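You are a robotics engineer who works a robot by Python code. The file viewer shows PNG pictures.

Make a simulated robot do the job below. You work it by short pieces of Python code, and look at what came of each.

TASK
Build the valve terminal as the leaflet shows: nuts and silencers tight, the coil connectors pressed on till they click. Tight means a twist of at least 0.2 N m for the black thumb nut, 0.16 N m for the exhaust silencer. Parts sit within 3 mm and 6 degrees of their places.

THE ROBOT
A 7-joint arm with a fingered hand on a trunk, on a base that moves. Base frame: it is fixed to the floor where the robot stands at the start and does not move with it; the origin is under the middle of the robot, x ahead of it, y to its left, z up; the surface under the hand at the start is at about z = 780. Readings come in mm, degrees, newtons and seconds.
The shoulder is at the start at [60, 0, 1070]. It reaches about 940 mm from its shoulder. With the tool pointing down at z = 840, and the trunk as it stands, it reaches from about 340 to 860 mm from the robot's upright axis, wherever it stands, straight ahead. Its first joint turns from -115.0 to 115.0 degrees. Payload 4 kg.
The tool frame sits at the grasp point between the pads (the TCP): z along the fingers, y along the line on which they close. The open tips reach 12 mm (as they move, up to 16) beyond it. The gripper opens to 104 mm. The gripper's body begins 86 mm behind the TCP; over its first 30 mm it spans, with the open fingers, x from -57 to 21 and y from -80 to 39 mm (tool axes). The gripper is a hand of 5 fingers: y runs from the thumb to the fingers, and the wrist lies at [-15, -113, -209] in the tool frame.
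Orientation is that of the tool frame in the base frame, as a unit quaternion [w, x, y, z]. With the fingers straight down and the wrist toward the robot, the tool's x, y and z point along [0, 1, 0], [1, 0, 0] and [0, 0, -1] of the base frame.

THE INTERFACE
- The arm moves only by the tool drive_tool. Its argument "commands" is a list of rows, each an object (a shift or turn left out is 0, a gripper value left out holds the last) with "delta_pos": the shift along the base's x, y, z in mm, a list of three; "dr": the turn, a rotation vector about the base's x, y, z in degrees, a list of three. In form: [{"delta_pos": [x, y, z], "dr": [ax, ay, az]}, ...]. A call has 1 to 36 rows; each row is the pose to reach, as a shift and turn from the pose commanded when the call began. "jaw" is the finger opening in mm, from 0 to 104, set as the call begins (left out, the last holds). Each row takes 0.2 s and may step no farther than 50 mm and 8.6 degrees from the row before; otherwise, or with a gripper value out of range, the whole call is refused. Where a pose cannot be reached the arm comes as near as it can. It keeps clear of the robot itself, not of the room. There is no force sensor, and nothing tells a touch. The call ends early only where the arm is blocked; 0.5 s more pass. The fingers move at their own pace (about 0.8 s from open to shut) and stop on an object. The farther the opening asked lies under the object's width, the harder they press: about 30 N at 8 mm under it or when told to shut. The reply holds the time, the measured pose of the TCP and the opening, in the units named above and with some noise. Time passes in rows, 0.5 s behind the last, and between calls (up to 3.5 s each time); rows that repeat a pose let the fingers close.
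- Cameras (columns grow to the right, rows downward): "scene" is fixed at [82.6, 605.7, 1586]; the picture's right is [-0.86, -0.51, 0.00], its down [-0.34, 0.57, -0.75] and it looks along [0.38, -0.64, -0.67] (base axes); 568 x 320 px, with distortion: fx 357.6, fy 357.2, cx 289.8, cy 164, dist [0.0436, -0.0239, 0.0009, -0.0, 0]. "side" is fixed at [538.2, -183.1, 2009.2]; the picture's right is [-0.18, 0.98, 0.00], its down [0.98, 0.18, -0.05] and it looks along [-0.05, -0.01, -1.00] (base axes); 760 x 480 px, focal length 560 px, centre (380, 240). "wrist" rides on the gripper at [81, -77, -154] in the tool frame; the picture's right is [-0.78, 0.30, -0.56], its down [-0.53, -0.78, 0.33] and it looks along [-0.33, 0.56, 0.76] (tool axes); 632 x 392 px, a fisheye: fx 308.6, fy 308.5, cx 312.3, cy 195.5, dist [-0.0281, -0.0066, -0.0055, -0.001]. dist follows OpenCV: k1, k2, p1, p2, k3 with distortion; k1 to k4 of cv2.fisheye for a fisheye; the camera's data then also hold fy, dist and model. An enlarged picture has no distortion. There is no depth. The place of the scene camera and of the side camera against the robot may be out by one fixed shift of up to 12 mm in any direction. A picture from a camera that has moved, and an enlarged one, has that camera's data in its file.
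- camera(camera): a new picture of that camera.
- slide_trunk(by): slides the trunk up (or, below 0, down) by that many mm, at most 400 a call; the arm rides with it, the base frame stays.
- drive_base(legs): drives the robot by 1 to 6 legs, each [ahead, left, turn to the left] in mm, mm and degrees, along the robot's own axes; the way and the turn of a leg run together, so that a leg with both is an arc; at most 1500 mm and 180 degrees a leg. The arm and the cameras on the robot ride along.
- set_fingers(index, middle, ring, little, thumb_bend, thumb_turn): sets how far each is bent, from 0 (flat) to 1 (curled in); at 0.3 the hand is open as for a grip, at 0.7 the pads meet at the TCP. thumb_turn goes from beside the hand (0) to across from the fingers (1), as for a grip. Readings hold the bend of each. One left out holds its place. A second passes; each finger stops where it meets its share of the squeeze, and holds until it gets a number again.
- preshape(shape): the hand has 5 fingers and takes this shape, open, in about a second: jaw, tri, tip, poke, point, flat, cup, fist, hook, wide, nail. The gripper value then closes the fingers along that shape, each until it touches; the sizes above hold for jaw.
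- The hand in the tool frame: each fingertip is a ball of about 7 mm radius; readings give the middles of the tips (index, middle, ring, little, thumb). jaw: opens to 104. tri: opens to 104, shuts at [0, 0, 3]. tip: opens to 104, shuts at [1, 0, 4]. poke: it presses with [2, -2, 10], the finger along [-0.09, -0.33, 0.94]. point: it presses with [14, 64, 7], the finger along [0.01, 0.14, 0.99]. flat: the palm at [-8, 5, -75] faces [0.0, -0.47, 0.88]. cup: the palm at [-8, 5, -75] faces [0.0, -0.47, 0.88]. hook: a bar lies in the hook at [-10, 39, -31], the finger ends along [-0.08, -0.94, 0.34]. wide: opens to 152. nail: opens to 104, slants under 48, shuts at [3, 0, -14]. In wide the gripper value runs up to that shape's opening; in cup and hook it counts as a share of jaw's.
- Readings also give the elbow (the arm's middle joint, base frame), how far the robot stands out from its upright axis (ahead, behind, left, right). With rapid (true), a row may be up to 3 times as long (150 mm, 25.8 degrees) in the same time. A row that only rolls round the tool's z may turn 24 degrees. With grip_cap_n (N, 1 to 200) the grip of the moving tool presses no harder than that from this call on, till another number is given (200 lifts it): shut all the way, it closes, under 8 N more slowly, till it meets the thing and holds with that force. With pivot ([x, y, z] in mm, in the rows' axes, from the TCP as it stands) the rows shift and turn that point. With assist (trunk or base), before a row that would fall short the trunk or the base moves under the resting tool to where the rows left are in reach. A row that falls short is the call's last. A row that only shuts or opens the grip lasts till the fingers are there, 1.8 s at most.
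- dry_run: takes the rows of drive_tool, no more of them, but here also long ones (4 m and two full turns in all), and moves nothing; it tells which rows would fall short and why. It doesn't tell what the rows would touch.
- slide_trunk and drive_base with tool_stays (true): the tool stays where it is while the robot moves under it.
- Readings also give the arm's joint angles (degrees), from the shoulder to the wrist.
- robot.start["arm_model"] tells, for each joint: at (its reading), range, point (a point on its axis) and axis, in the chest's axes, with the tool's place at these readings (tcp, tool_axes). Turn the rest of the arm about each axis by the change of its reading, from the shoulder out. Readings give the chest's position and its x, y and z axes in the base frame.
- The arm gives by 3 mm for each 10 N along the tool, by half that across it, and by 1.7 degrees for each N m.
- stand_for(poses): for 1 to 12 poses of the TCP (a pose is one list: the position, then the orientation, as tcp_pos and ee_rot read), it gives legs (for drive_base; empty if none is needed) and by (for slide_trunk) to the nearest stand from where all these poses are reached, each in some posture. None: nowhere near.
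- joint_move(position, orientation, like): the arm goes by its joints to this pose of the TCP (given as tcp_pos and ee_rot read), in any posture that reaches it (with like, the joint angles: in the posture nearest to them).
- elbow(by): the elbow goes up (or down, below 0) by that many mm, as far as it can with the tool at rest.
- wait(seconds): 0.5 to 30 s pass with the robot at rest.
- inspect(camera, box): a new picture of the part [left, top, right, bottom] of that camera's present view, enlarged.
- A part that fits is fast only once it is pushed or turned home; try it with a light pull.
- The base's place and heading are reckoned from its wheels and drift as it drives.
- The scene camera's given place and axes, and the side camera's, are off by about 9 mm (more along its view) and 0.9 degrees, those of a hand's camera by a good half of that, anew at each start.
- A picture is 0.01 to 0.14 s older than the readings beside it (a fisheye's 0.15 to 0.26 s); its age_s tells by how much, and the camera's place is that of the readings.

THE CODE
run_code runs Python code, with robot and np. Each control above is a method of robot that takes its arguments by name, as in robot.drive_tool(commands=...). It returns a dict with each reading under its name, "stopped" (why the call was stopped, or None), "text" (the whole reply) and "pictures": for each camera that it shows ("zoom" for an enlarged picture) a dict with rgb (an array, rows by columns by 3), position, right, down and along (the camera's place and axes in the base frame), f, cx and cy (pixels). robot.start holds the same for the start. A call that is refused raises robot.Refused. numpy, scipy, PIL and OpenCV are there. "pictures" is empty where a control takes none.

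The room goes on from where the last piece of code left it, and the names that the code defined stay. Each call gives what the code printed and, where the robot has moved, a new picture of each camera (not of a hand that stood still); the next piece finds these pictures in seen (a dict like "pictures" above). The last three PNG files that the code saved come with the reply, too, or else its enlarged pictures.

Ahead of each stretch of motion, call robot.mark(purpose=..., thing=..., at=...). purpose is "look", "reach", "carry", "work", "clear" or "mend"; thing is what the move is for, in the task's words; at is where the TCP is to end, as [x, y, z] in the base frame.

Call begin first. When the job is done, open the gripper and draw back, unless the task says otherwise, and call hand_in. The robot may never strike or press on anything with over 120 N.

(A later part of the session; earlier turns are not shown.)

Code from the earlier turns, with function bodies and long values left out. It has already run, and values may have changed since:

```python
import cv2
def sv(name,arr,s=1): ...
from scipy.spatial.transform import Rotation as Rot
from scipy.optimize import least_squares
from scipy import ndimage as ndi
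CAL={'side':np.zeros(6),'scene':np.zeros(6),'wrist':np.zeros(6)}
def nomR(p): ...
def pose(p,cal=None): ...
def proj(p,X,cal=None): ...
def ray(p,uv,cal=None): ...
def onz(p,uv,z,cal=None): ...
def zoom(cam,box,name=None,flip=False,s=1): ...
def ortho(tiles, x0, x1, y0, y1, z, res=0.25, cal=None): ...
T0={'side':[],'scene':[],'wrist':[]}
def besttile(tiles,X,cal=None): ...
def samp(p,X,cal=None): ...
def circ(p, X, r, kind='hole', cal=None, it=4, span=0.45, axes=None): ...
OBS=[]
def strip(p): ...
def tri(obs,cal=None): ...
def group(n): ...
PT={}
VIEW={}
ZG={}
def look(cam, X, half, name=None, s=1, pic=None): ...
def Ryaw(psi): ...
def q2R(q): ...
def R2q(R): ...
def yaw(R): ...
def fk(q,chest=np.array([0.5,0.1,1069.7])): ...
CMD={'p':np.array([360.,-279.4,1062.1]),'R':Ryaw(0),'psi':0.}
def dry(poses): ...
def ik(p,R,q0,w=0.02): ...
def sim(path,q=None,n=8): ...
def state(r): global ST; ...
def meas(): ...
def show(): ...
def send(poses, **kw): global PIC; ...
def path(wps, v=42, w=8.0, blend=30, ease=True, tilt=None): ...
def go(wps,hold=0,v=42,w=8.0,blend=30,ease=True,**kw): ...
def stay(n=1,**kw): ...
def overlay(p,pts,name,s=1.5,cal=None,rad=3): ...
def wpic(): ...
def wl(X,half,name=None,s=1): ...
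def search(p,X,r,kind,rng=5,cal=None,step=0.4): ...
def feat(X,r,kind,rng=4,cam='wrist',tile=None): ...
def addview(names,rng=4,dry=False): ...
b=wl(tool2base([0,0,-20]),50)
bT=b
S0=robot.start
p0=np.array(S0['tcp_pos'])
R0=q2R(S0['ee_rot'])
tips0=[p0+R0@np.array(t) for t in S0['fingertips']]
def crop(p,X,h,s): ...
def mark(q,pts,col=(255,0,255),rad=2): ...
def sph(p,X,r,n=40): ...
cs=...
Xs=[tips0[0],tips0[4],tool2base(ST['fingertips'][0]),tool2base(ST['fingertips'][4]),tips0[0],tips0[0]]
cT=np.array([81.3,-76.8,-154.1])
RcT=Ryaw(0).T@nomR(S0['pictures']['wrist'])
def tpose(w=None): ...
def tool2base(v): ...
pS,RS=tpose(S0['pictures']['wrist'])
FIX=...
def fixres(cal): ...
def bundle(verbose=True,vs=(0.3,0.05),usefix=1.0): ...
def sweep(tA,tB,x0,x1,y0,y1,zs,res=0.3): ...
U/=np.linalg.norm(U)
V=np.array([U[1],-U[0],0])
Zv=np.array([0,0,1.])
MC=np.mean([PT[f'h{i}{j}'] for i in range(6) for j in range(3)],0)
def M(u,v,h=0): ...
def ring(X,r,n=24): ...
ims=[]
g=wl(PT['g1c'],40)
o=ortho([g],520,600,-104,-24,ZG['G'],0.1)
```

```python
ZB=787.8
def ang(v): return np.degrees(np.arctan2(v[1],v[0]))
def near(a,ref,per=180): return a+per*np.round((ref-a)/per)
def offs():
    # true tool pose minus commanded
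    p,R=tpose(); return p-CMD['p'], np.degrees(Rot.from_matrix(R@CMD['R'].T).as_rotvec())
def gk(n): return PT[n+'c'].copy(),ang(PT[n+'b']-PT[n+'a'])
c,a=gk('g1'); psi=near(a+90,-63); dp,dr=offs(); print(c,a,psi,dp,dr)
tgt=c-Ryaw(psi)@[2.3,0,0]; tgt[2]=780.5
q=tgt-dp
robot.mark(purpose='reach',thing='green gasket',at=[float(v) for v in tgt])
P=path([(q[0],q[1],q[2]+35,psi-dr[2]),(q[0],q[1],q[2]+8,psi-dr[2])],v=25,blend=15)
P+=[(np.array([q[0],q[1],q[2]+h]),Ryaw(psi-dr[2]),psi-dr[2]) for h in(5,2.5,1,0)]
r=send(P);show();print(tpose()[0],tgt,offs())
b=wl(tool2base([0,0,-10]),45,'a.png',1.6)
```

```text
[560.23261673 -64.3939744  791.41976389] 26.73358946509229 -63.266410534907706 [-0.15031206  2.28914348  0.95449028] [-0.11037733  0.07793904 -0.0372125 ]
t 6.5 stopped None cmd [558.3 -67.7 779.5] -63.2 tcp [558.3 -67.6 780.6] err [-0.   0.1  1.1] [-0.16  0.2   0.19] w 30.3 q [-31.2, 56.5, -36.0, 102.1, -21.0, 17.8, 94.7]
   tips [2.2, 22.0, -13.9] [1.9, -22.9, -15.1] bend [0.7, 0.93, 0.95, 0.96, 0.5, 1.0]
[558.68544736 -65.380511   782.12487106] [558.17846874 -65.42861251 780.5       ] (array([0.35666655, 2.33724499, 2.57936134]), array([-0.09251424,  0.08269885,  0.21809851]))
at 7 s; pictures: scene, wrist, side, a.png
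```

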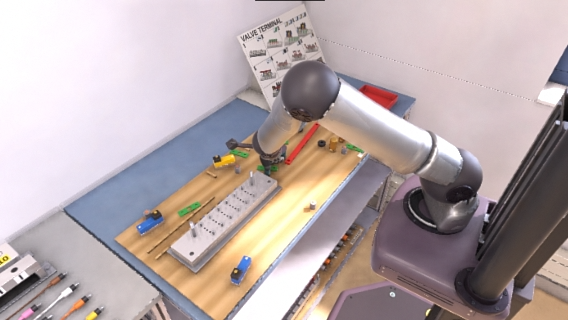

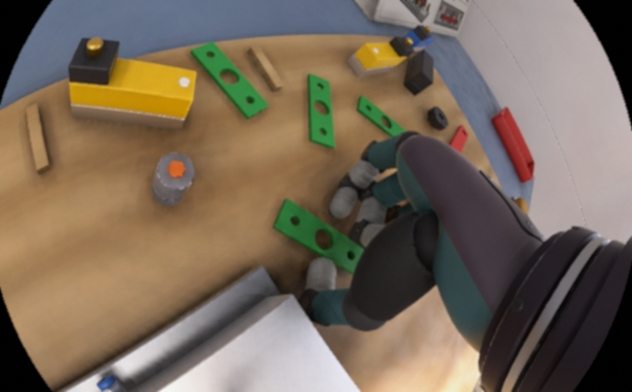

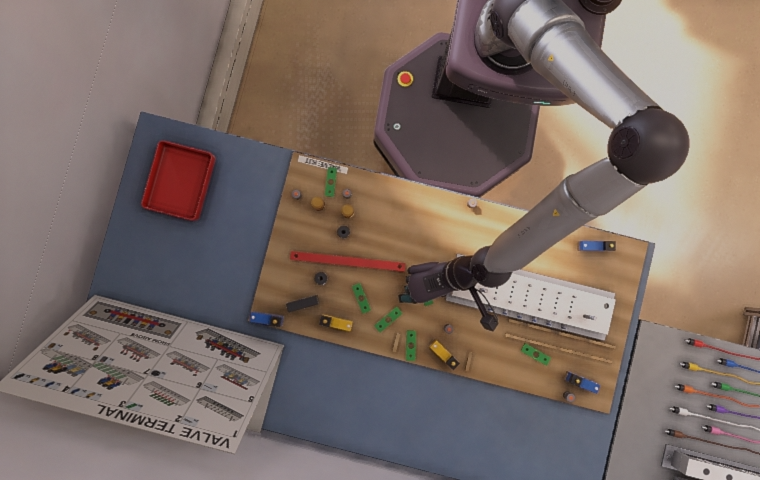

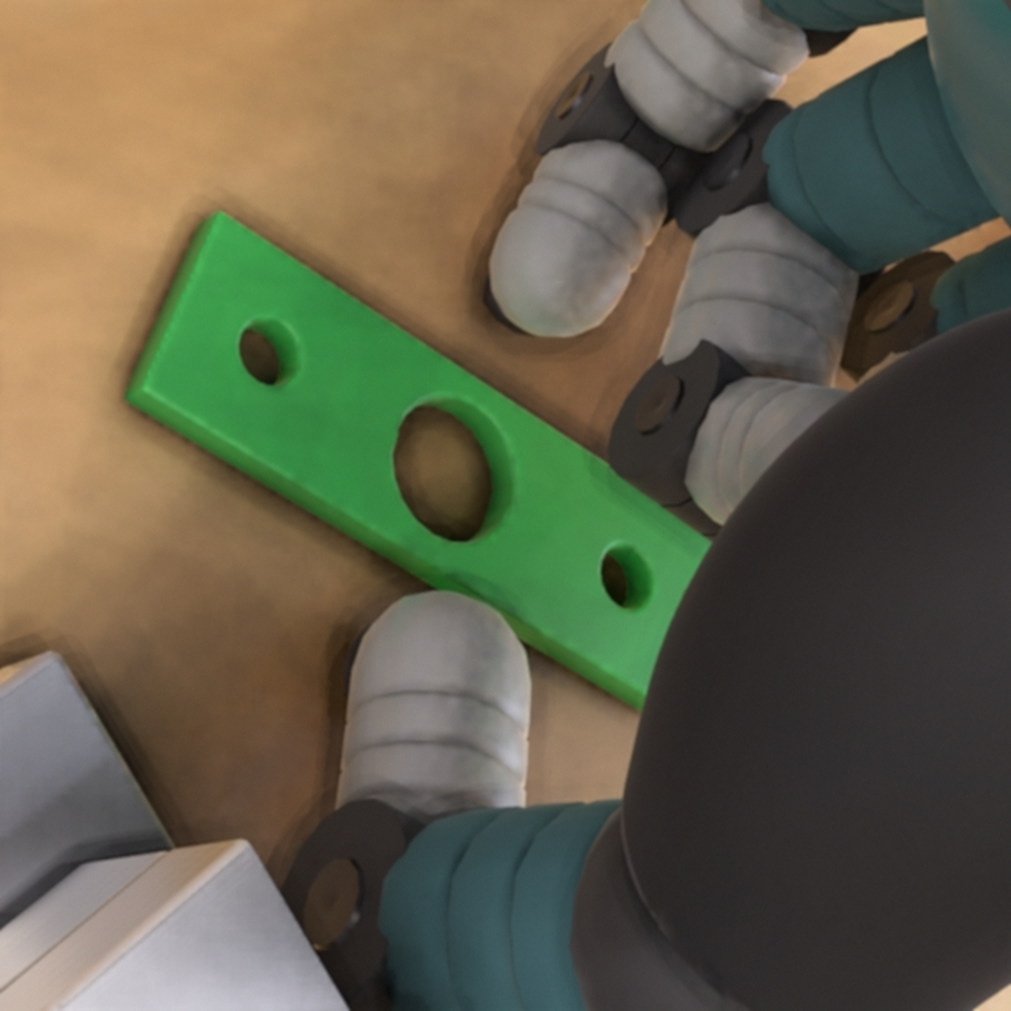

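```python
addview(['g1a','g1b','g1c','g2b','g2c','g3a','g3b','g3c','g4a','g4b','g4c','c4','y2d','y1d'],3)
r=bundle()
sv('a.png',ortho(T0['side'],440,620,-110,60,794,0.2))
c=look('scene',tool2base([0,-30,-20]),50,'b.png',2)
print(tool2base([2,-48,-22]),tool2base([2,-58,-22]))
```

```text
g1a [0.9  1.68] r3.29 e0.10 s126; g1b [1.11 1.74] r3.11 e0.06 s61; g1c [1.15 1.76] r6.91 e0.06 s58; g2b [1.1  1.84] r3.00 e0.05 s78; g2c [1.13 1.86] r6.91 e0.06 s60; g3a [1.05 1.78] r3.06 e0.03 s63; g3b [1.   1.79] r3.01 e0.04 s74; g3c [1.07 1.8 ] r6.96 e0.08 s57; g4a [1.01 1.73] r3.08 e0.03 s75; g4b [0.98 1.69] r3.06 e0.03 s70; g4c [1.03 1.71] r6.97 e0.05 s59; c4 [0.97 1.72] r4.08 e0.06 s124; y2d [1.01 1.71] r2.94 e0.02 s200; y1d [1.07 1.83] r3.05 e0.09 s185
side [ 5.08 -2.1   5.75  0.03  0.59  0.72] sd [1.03 1.37 1.88 0.07 0.05 0.1 ]
scene [  2.07  18.21 -10.13  -0.88  -0.09  -0.79] sd [1.83 0.69 1.94 0.02 0.08 0.07]
wrist [-3.56  3.53 -5.56 -0.35 -0.43  0.35] sd [0.33 0.5  0.98 0.07 0.05 0.08]
scene0 50 rms 0.065 max 0.17 []
side0 48 rms 0.051 max 0.2 []
wrist0 50 rms 0.064 max 0.34 [-0.01 -0.1  -0.17  0.01 -0.    0.01]
wrist01 15 rms 0.028 max 0.07 [-0.6   0.08 -0.42  0.01 -0.03  0.  ]
wrist02 14 rms 0.039 max 0.13 [ 0.68  0.03  0.59 -0.02  0.03 -0.  ]
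{'B': 794.63, 'C': 812.57, 'G': 790.71, 'M': 823.07, 'N': 802.29, 'V': 817.74} sd 0.74 fix [ 0.3 -0.3 -0.3  0.8 -0.2 -0.7  0.2  0.1 -1.4  0.6]
h21 [533.98 145.81 823.07] [0.7  0.72 0.74] pitch 32.08381521659948 gasket 44.21191287174371
[538.71603407 -21.66479198 804.08297761] [534.17784956 -12.75385379 804.07510116]
at 7 s; pictures: a.png, b.png
```

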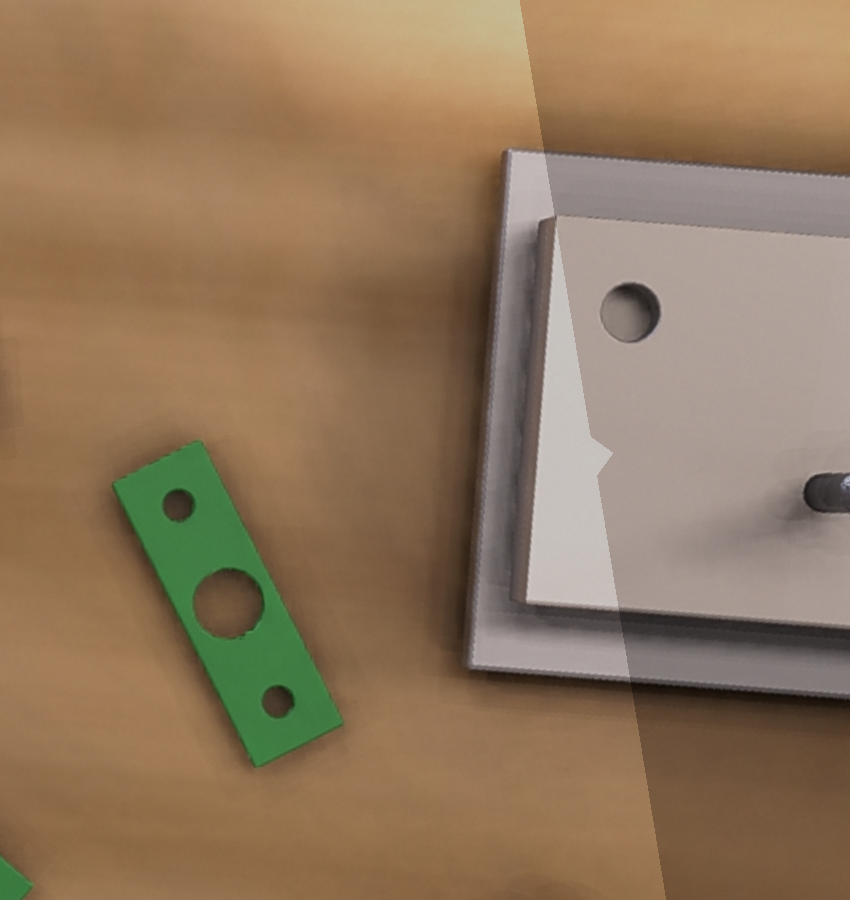

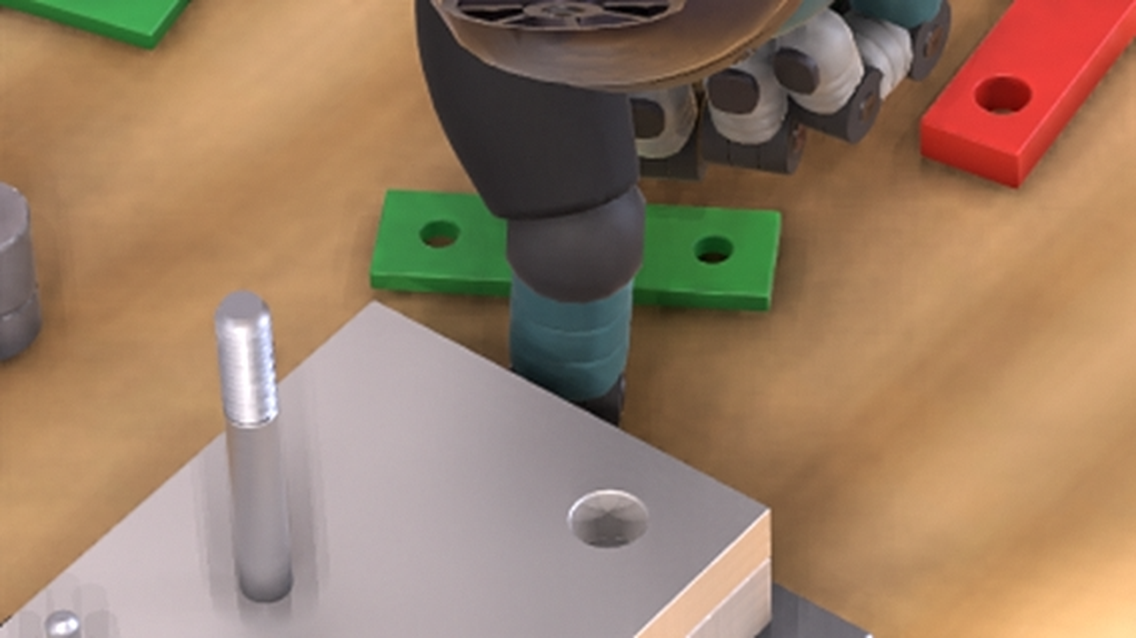

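```python
print('view2',[o['p']['position'] for o in OBS if o['view']=='wrist02'][:3],[o['p']['position'] for o in OBS if o['view']=='wrist01'][:2])
print(seen['wrist']['position'], wpic()['position'],tpose()[0])
print({k:ST[k] for k in('tcp_pos','ee_rot','chest position','chest axes','robot x, y, heading','joint angles')})
for i in range(2):
    r=robot.wait(seconds=0.5); state(r); w=wpic()
    print({k:ST[k] for k in('time_s','tcp_pos','ee_rot','chest position','chest axes','robot x, y, heading','joint angles')}); print(w['position'],tpose()[0],tpose()[0]-ST['tcp_pos'],w['age_s'])
    X,rr,e,sc,t=feat(PT['g1b'],3.15,'hole'); print(X,proj(w,X))
```

```text
view2 [array([596.5,  40.2, 936. ]), array([596.5,  40.2, 936. ]), array([596.5,  40.2, 936. ])] [array([ 601.7,   39.9, 1004.8]), array([ 601.7,   39.9, 1004.8])]
[596.5  40.2 936. ] [596.5  40.2 936. ] [558.68544736 -65.380511   782.12487106]
{'tcp_pos': [558.3, -67.6, 780.6], 'ee_rot': [0.001, 0.972, 0.233, -0.002], 'chest position': [1.8, 0.6, 1069.3], 'chest axes': [[1.0, 0.0, -0.0017], [0.0, 1.0, -0.0011], [0.0017, 0.0011, 1.0]], 'robot x, y, heading': [3.2, -2.4, -0.0], 'joint angles': [-31.2, 56.5, -36.0, 102.1, -21.0, 17.8, 94.7]}
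{'time_s': 7.0, 'tcp_pos': [558.3, -67.7, 780.5], 'ee_rot': [0.001, 0.972, 0.233, -0.002], 'chest position': [1.8, 0.6, 1069.3], 'chest axes': [[1.0, 0.0, -0.0017], [0.0, 1.0, -0.0011], [0.0017, 0.0011, 1.0]], 'robot x, y, heading': [3.2, -2.4, -0.0], 'joint angles': [-31.2, 56.5, -36.0, 102.1, -21.0, 17.8, 94.7]}
[596.5  40.1 935.9] [558.6938835  -65.51294641 782.04505823] [0.3938835  2.18705359 1.54505823] 0.179
[580.69474174 -53.88823145 790.71397066] [295.96836041 220.66118629]
{'time_s': 7.5, 'tcp_pos': [558.2, -67.7, 780.5], 'ee_rot': [0.001, 0.972, 0.233, -0.002], 'chest position': [1.8, 0.6, 1069.3], 'chest axes': [[1.0, 0.0, -0.0017], [0.0, 1.0, -0.0011], [0.0017, 0.0011, 1.0]], 'robot x, y, heading': [3.2, -2.4, -0.0], 'joint angles': [-31.2, 56.5, -36.0, 102.1, -21.0, 17.8, 94.7]}
[596.4  40.1 935.9] [558.57090579 -65.52717203 782.0604727 ] [0.37090579 2.17282797 1.5604727 ] 0.19
[580.58123358 -53.88284075 790.71397066] [295.92792827 220.67284869]
at 8 s; pictures: scene, wrist, side, 135_zoom.png, 138_zoom.png
```

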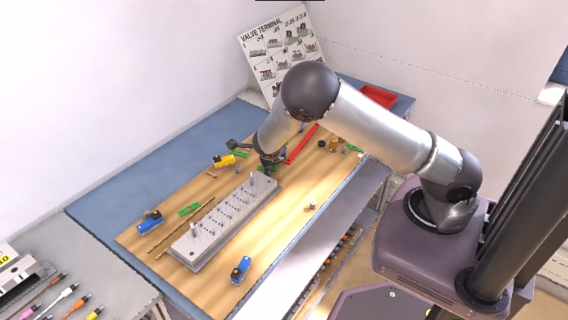

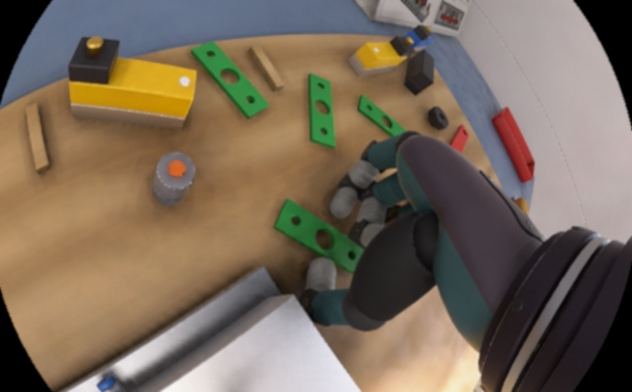

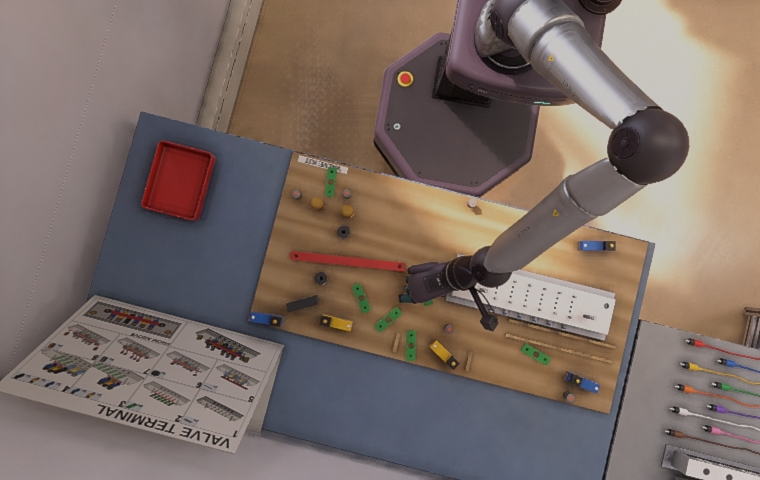

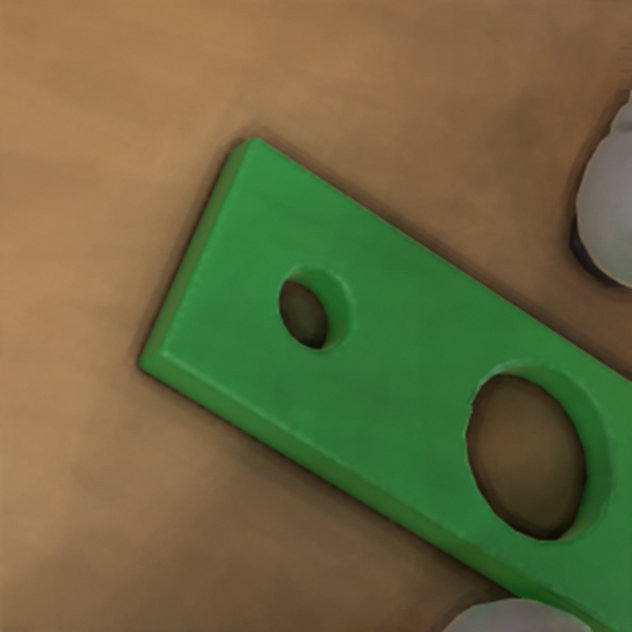

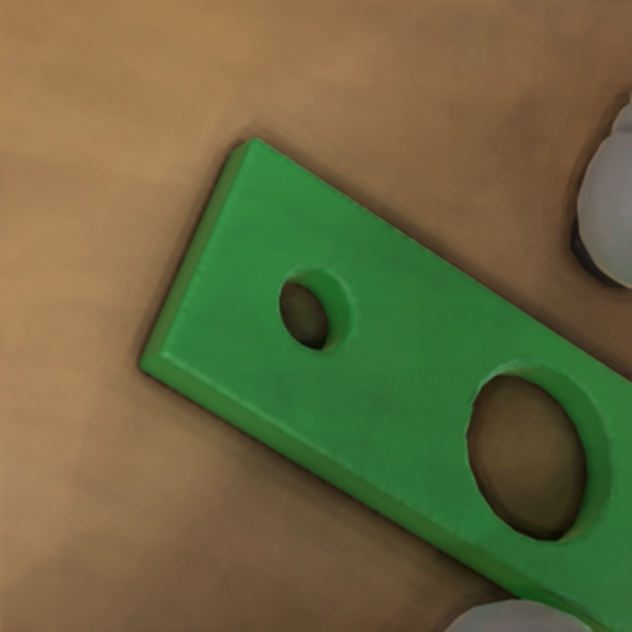

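```python
old=cT.copy(); cT=np.array([82.6,-78.2,-155.7])
for f in FIX:
    if f['p']['cam']=='wrist': R=nomR(f['p'])@RcT.T
    else: R=RS
    f['X']=f['X']+R@(old-cT)
import inspect as _i
LOOSE={'wrist01'}
src='''
def bundle(verbose=True,vs=(0.3,0.05),usefix=1.0):
    names=sorted({o['n'] for o in OBS}); groups=sorted({group(n) for n in names if group(n)})
    views=sorted({o['view'] for o in OBS if o['p']['cam']=='wrist'})
    x0=[CAL['side'],CAL['scene'],CAL['wrist']]+[VIEW.get(v,np.zeros(6)) for v in views]
    P0={}
    for n in names:
        ob=[o for o in OBS if o['n']==n]
        P0[n]=PT[n] if n in PT else (tri(ob) if len({o['view'] for o in ob})>1 else onz(ob[0]['p'],ob[0]['uv'],ZG[group(n)]))
    x0+=[np.array([np.mean([P0[n][2] for n in names if group(n)==g]) for g in groups])]+[P0[n] for n in names]
    x0=np.concatenate(x0); nv=len(views); o0=18+6*nv; o1=o0+len(groups)
    C0=np.array([o['p']['position'] for o in OBS]);R0=np.array([nomR(o['p']) for o in OBS])
    xy=np.array([[(o['uv'][0]-o['p']['cx'])/o['p']['f'],(o['uv'][1]-o['p']['cy'])/o['p']['f'],1] for o in OBS]); xy/=np.linalg.norm(xy,axis=1)[:,None]
    ci=np.array([['side','scene','wrist'].index(o['p']['cam']) for o in OBS]); vi=np.array([views.index(o['view']) if o['view'] in views else nv for o in OBS])
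    pi=np.array([names.index(o['n']) for o in OBS]); sg=np.array([0.03+max(o['e'],0.04) for o in OBS])
    gi=[(i,groups.index(group(n))) for i,n in enumerate(names) if group(n)]; gi=np.array(gi)
    e1=np.cross(xy,[0,1,0]);e1/=np.linalg.norm(e1,axis=1)[:,None];e2=np.cross(xy,e1)
    vsd=np.array([[vs[0]*(8 if v in LOOSE else 1)]*3+[vs[1]*(3 if v in LOOSE else 1)]*3 for v in views])
    def res(x,raw=False):
        c=x[:18].reshape(3,6);v=np.vstack([x[18:o0].reshape(nv,6),np.zeros(6)]);P=x[o1:].reshape(-1,3)
        cc=c[ci]+v[vi]
        C=C0+np.einsum('nij,nj->ni',R0,cc[:,:3]);R=R0@Rot.from_rotvec(np.radians(cc[:,3:])).as_matrix()
        q=np.einsum('ni,nij->nj',P[pi]-C,R)
        r=np.stack([(q*e1).sum(1),(q*e2).sum(1)],1)
        if raw: return r
        pr=np.concatenate([c[0]/np.array([10,10,14,.7,.7,.7]),c[1]/np.array([10,10,14,.7,.7,.7]),c[2]/np.array([4,4,6,.4,.4,.4]),(v[:nv]/vsd).ravel()])
        r=(r/sg[:,None]).ravel(); r=np.sign(r)*np.sqrt(2*4*(np.sqrt(1+r*r/4)-1))
        return np.concatenate([r,pr,(P[gi[:,0],2]-x[o0:o1][gi[:,1]])/0.05,usefix*fixres(dict(side=c[0],scene=c[1],wrist=c[2]))])
    s=least_squares(res,x0,method='lm' ,x_scale='jac',xtol=1e-6,ftol=1e-6)
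    x=s.x
    for i,k in enumerate(['side','scene','wrist']): CAL[k]=x[6*i:6*i+6].copy()
    for i,v in enumerate(views): VIEW[v]=x[18+6*i:24+6*i].copy()
    for i,g in enumerate(groups): ZG[g]=float(x[o0+i])
    for i,n in enumerate(names): PT[n]=x[o1+3*i:o1+3*i+3].copy()
    sd=np.sqrt(np.diag(np.linalg.inv(s.jac.T@s.jac)))
    r=res(x,True)
    if verbose:
        for i,k in enumerate(['side','scene','wrist']): print(k,CAL[k].round(2),'sd',sd[6*i:6*i+6].round(2))
        for v in sorted({o['view'] for o in OBS}):
            k=[o['view']==v for o in OBS]; print(v,sum(k),'rms',np.sqrt((r[k]**2).mean()).round(3),'max',np.abs(r[k]).max().round(2),VIEW.get(v,np.zeros(0)).round(2))
        print({g:round(ZG[g],2) for g in groups},'sd',sd[o0:o1].round(2)[0],'fix',fixres(CAL).round(1))
        i=names.index('h21');print('h21',PT['h21'].round(2),sd[o1+3*i:o1+3*i+3].round(2),'pitch',np.linalg.norm(PT['h51']-PT['h01'])/5,'gasket',np.linalg.norm(PT['g1a']-PT['g1b']))
    frame()
    return r
def frame():
    global U,V,MC
    U=(PT['h51']+PT['h50']+PT['h52']-PT['h01']-PT['h00']-PT['h02']);U[2]=0;U/=np.linalg.norm(U);V=np.array([U[1],-U[0],0])
    MC=np.mean([PT[f'h{i}{j}'] for i in range(6) for j in range(3)],0)
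'''
exec(src)
r=bundle()
p,R=tpose(); print(p,ST['tcp_pos']); print([((PT[n]-p)@R).round(2) for n in('g1a','g1c','g1b')])
```

```text
side [ 4.22 -0.99  7.66  0.06  0.59  0.54] sd [1.04 1.38 1.9  0.07 0.05 0.11]
scene [ 4.66 18.5  -7.89 -0.88 -0.21 -0.9 ] sd [1.95 0.71 1.96 0.02 0.08 0.07]
wrist [-2.99  3.9  -3.84 -0.25 -0.48  0.21] sd [0.34 0.51 0.99 0.08 0.05 0.09]
scene0 50 rms 0.065 max 0.18 []
side0 48 rms 0.05 max 0.2 []
wrist0 50 rms 0.062 max 0.32 [-0.01  0.   -0.09  0.   -0.02  0.  ]
wrist01 15 rms 0.024 max 0.05 [-1.5   0.08 -0.9   0.02  0.01  0.  ]
wrist02 14 rms 0.038 max 0.13 [ 0.08  0.01  0.09 -0.01  0.01 -0.  ]
{'B': 793.73, 'C': 811.64, 'G': 789.8, 'M': 822.13, 'N': 801.37, 'V': 816.81} sd 0.77 fix [ 0.4 -0.  -0.2  0.5 -0.4 -0.6  0.5  0.1 -0.7  0.8]
h21 [533.46 144.96 822.12] [0.76 0.74 0.77] pitch 32.056105944271756 gasket 44.1686373574069
[558.04536837 -67.36773513 780.46481049] [558.2, -67.7, 780.5]
[array([-18.49,  -1.18,  -9.31]), array([ 3.64, -1.19, -9.33]), array([25.68, -1.16, -9.4 ])]
at 8 s; pictures: none, as the robot has not moved
```

```python
robot.mark(purpose='reach',thing='green gasket',at=[558,-67.5,780])
r=stay(1,jaw=0,grip_cap_n=5)
b=wl(tool2base([0,0,-10]),45,'a.png',1.6)
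```

```text
t 9.2 stopped None cmd [558.3 -67.7 779.5] -63.2 tcp [558.3 -66.3 782.1] err [-0.   1.4  2.6] [-0.03  0.11  0.19] w 13.5 q [-31.1, 56.4, -35.9, 102.1, -21.0, 17.9, 94.6]
   tips [2.3, 14.1, -13.5] [2.8, -16.3, -15.0] bend [0.73, 0.97, 0.99, 1.0, 0.5, 1.0]
at 9 s; pictures: scene, wrist, side, a.png
```

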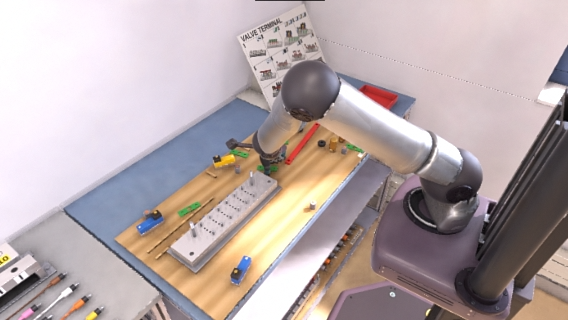

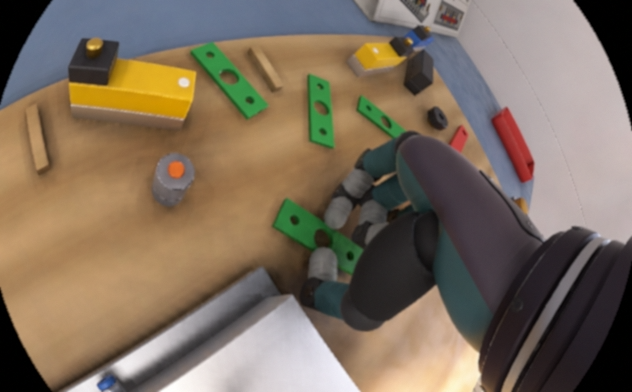

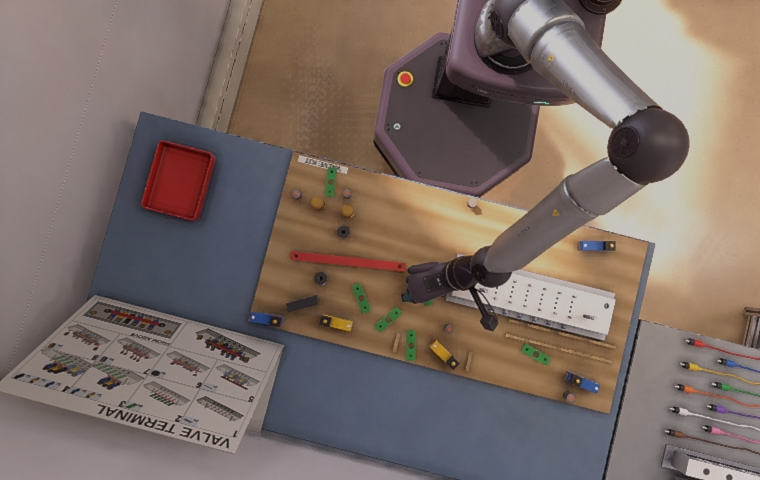

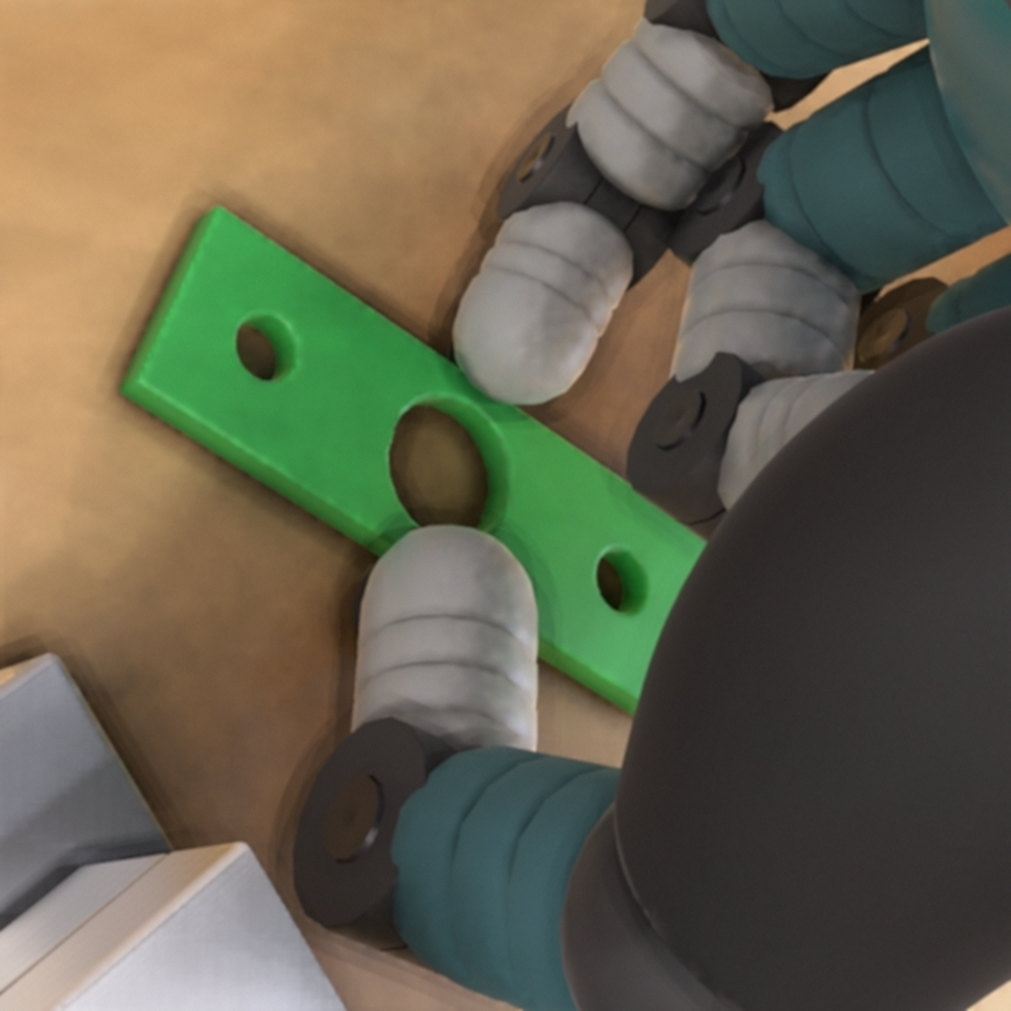

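```python
robot.mark(purpose='carry',thing='green gasket',at=[558,-67.5,830])
p=CMD['p'].copy()
r=send([(p+[0,0,h],CMD['R'],CMD['psi']) for h in(4,10,18,26,34,42,48,50)]);show()
b=wl(tool2base([0,0,-10]),45,'a.png',1.6)
```

```text
t 11.3 stopped None cmd [558.3 -67.7 829.5] -63.2 tcp [559.3 -66.6 830.8] err [1.  1.1 1.3] [-0.05  0.22  0.19] w 13.2 q [-31.5, 48.9, -36.6, 103.3, -21.6, 22.7, 90.8]
   tips [2.3, 14.1, -13.5] [3.3, -17.3, -13.5] bend [0.73, 0.99, 1.0, 1.0, 0.5, 1.0]
at 11 s; pictures: scene, wrist, side, a.png
```

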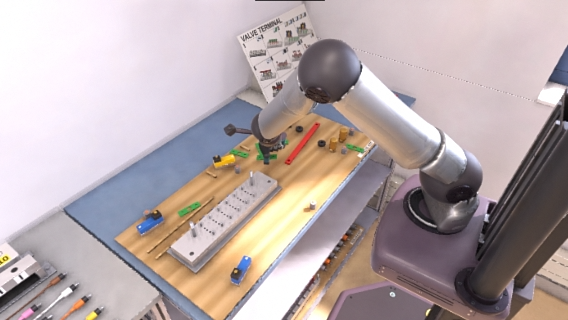

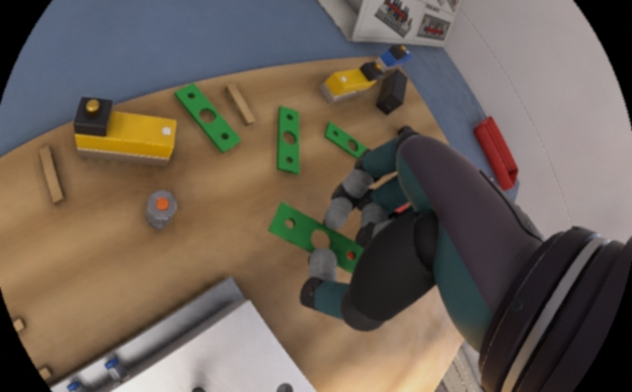

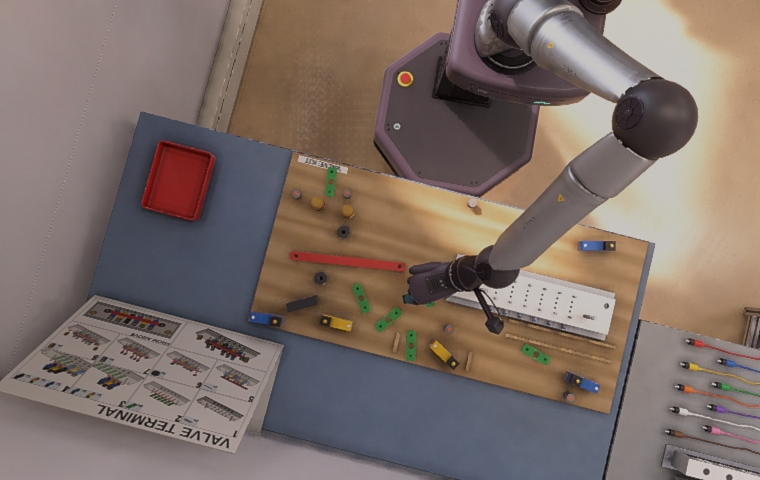

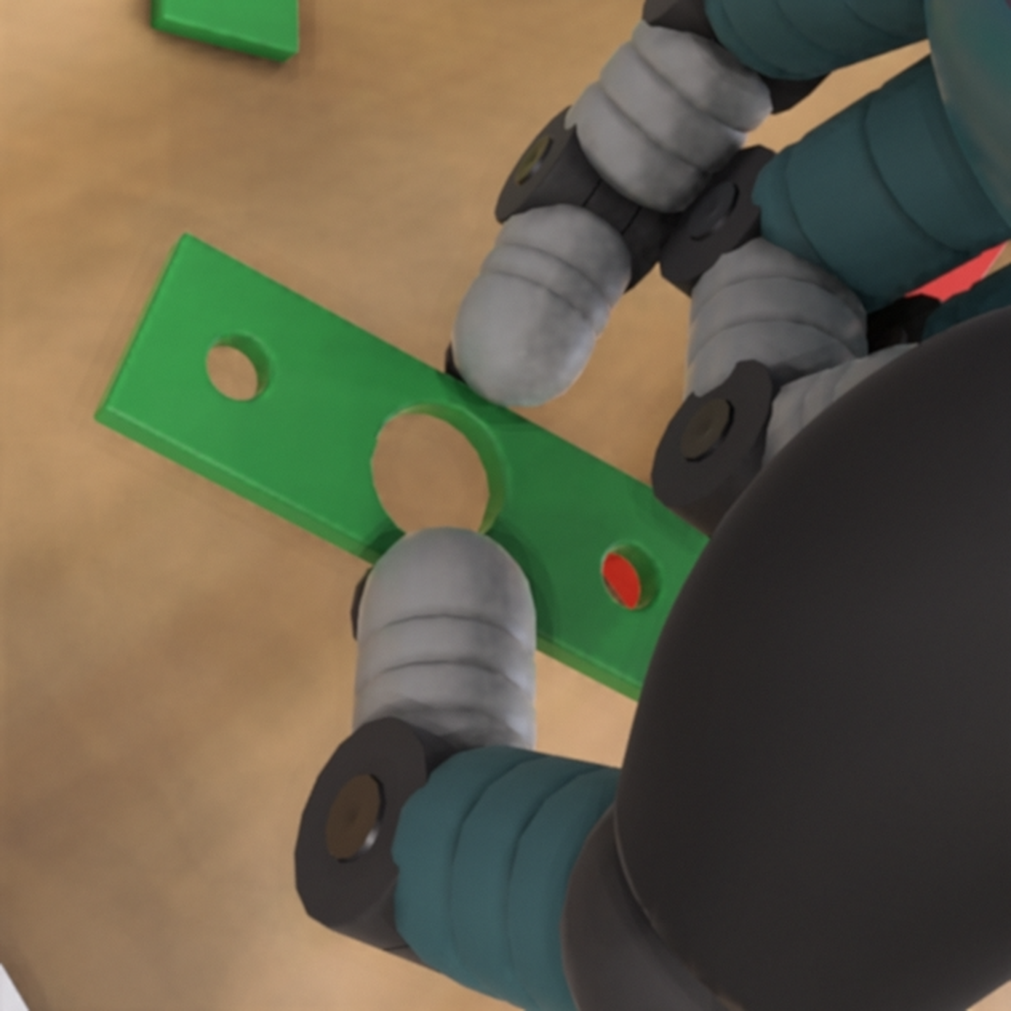

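```python
def sig_green(I): I=I.astype(np.float32); return (I[...,1]-np.maximum(I[...,0],I[...,2]))/(I.sum(-1)+30)*3
def box_sil(lo,hi,C,step=1.5,inset=1.0):
    # silhouette edges of a box seen from C (object frame): points, outward normals of the outline
    lo=np.array(lo,float);hi=np.array(hi,float);P=[];N=[];T=[]
    for ax in range(3):
        a,b=[k for k in range(3) if k!=ax]
        for sa in(-1,1):
            for sb in(-1,1):
                pa=hi[a] if sa>0 else lo[a];pb=hi[b] if sb>0 else lo[b]
                va=(C[a]-pa)*sa>0;vb=(C[b]-pb)*sb>0
                if va==vb: continue
                L=hi[ax]-lo[ax];n=max(int((L-2*inset)/step),1)+1
                for t in np.linspace(lo[ax]+inset,hi[ax]-inset,n):
                    p=np.zeros(3);p[ax]=t;p[a]=pa;p[b]=pb;tt=np.zeros(3);tt[ax]=1;nn=np.zeros(3);nn[a]=sa;nn[b]=sb
                    P.append(p);T.append(tt);N.append(nn)
    return P,T,N
def hole_sil(cx,cy,r,z0,z1,C,n=28):
    P=[];T=[];N=[]
    for t in np.linspace(0,2*np.pi,n,endpoint=False):
        d=np.array([np.cos(t),np.sin(t),0])
        for z,zo in((z0,z1),(z1,z0)):
            p=np.array([cx,cy,z])+r*d; v=C-p; q=p+v*(zo-z)/v[2]
            if np.hypot(q[0]-cx,q[1]-cy)<r-0.35: P.append(p);T.append(np.array([-d[1],d[0],0]));N.append(-d+np.array([0,0,np.sign(z-zo)*0.0]))
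    return P,T,N
GD=dict(L=32.,W=10.,T=4.,rs=3.1,rc=7.0,d=22.)
def gasket_model(C):
    P,T,N=box_sil([-GD['L'],-GD['W'],-GD['T']],[GD['L'],GD['W'],0],C)
    for cx,r in((-GD['d'],GD['rs']),(0,GD['rc']),(GD['d'],GD['rs'])):
        a,b,c=hole_sil(cx,0,r,-GD['T'],0,C,40);P+=a;T+=b;N+=c
    return np.array(P),np.array(T),np.array(N)
def edgefit(pics,model,sig,X,R,rngs=(4,3,2,1.2,0.8,0.6,0.5),thr=0.12,prior=None,name=None,sd=0.12,free=None,verbose=True,s=1.6,absg=False):
    # model(C)-> edge points, tangents, outward normals (object frame); sig(rgb) is high on the object
    X=np.array(X,float);R=np.array(R);X0,R0=X.copy(),R.copy()
    S=[ndi.gaussian_filter(sig(p['rgb']),(0.8,0.8)+(0,)*(sig(p['rgb'][:2,:2]).ndim-2)) for p in pics]
    for rng in rngs:
        E=[]
        for p,sg in zip(pics,S):
            C=pose(p)[0];P,T,N=model((C-X)@R);Pw=X+P@R.T;Tw=T@R.T;Nw=N@R.T
            d=Pw-C;d/=np.linalg.norm(d,axis=1)[:,None];n=np.cross(d,Tw);n/=np.linalg.norm(n,axis=1)[:,None]+1e-9;n*=np.sign((n*Nw).sum(1))[:,None]
            ts=np.linspace(-rng-0.3,rng+0.3,int(2*(rng+0.3)/0.06)+1);Q=Pw[:,None]+n[:,None]*ts[None,:,None]
            uv=(proj(p,Q)-0.5).astype(np.float32);I=cv2.remap(sg,uv[...,0],uv[...,1],cv2.INTER_LINEAR,borderMode=cv2.BORDER_REPLICATE)
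            h,w=sg.shape[:2];ins=((uv[...,0]>1)&(uv[...,0]<w-2)&(uv[...,1]>1)&(uv[...,1]<h-2)).all(1)
            px=np.linalg.norm(Pw.mean(0)-C)/p['f'];sm=max(px,0.1)/0.06
            g=-ndi.gaussian_filter1d(I,sm,axis=1,order=1,mode='nearest')*sm*3.5
            if g.ndim==3: g=np.linalg.norm(g,axis=-1)
            elif absg: g=np.abs(g)
            gw=g*(1-0.4*(ts/(rng+0.3))**2);j=np.clip(gw.argmax(1),1,len(ts)-2);i=np.arange(len(j))
            for _ in range(6): j=np.clip(j+(g[i,j+1]>g[i,j])*1-(g[i,j-1]>g[i,j])*1,1,len(ts)-2)
            a,b,c=g[i,j-1],g[i,j],g[i,j+1];t=ts[j]+(ts[1]-ts[0])*np.clip(0.5*(a-c)/(a-2*b+c-1e-9),-1,1)
            ok=ins&(b>thr)&(np.abs(t)<rng+0.15)
            q=Pw+n*t[:,None];dd=q-C;nn=np.cross(dd,Tw);nn/=np.linalg.norm(nn,axis=1)[:,None]+1e-9;nn*=np.sign((nn*n).sum(1))[:,None]
            E.append((P[ok],nn[ok],C,q[ok],max(sd,px*0.4),len(P)))
        fr=np.ones(6,bool) if free is None else np.array(free,bool)
        def full(x): y=np.zeros(6);y[fr]=x;return y
        def f(x,raw=False):
            x=full(x);Xn=X+x[:3];Rn=Rot.from_rotvec(np.radians(x[3:])).as_matrix()@R
            r=[((Xn+P@Rn.T-C)*nn).sum(1)/(1 if raw else s_) for P,nn,C,q,s_,_ in E]
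            if raw: return r
            r=np.concatenate(r);k=max(1.0,rng*1.5);r=np.sign(r)*k*np.sqrt(np.log1p((r/k)**2))/2
            if prior is not None: r=np.concatenate([r,np.concatenate([Xn-X0,np.degrees(Rot.from_matrix(Rn@R0.T).as_rotvec())])/prior])
            return r
        o=least_squares(f,np.zeros(fr.sum()));rr=f(o.x,True);x=full(o.x);X=X+x[:3];R=Rot.from_rotvec(np.radians(x[3:])).as_matrix()@R
    if verbose: print('fit',[(len(r),e[5],round(float(np.median(np.abs(r))),3),round(float(np.median(r)),3)) if len(r) else 0 for r,e in zip(rr,E)],'sd',np.sqrt(np.diag(np.linalg.pinv(o.jac.T@o.jac))).round(2))
    if name:
        ims=[]
        for p,e in zip(pics,E):
            q=dict(p,rgb=cv2.resize(p['rgb'],None,fx=s,fy=s,interpolation=cv2.INTER_CUBIC),f=p['f']*s,cx=p['cx']*s,cy=p['cy']*s)
            P=model((pose(p)[0]-X)@R)[0];q['rgb']=mark(q,X+P@R.T,rad=2);ims.append(mark(q,e[3],(255,255,0),1))
        H=max(i.shape[0] for i in ims);sv(name,np.hstack([np.pad(i,((0,H-i.shape[0]),(0,0),(0,0))) for i in ims]))
    return X,R
def Rz(a): return Rot.from_euler('z',a,degrees=True).as_matrix()
def eul(R): return Rot.from_matrix(R).as_euler('ZYX',degrees=True).round(2)
for n in('g3','g4'):
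    c,a=gk(n);t=wl(c,40);X,R=edgefit([t],gasket_model,sig_green,c,Rz(a),name='b.png');print(n,X-c,eul(R),a)
FL=np.diag([1.,-1,-1])
def inhand_g(Xt=(3,0,-8),Rt=FL,name='a.png',**k):
    p,R=tpose();t=wl(p+R@np.array(Xt,float),40)
    X,Ro=edgefit([t],gasket_model,sig_green,p+R@np.array(Xt,float),R@Rt,name=name,**k)
    Xt,Rt=(X-p)@R,R.T@Ro;print('in hand',Xt.round(2),'yaw,pitch,roll',eul(FL@Rt));return Xt,Rt
GH=inhand_g()
```

```text
fit [(191, 191, 0.046, 0.03)] sd [0.15 0.61 0.7  0.57 0.32 0.22]
g3 [ 0.56916998 -6.02861525 -4.44413206] [-38.62  -2.81  -2.1 ] -40.140340780457436
fit [(192, 192, 0.051, 0.043)] sd [0.18 0.29 0.48 0.4  0.51 0.33]
g4 [-0.18579354 -1.52434385  0.17279006] [ 9.1  -1.26  1.55] 8.303295502824145
fit [(160, 199, 0.094, 0.06)] sd [0.1  0.29 0.44 0.75 0.56 0.35]
in hand [ 2.53  0.24 -4.61] yaw,pitch,roll [-2.36 12.58 -3.44]
at 11 s; pictures: b.png, a.png
```

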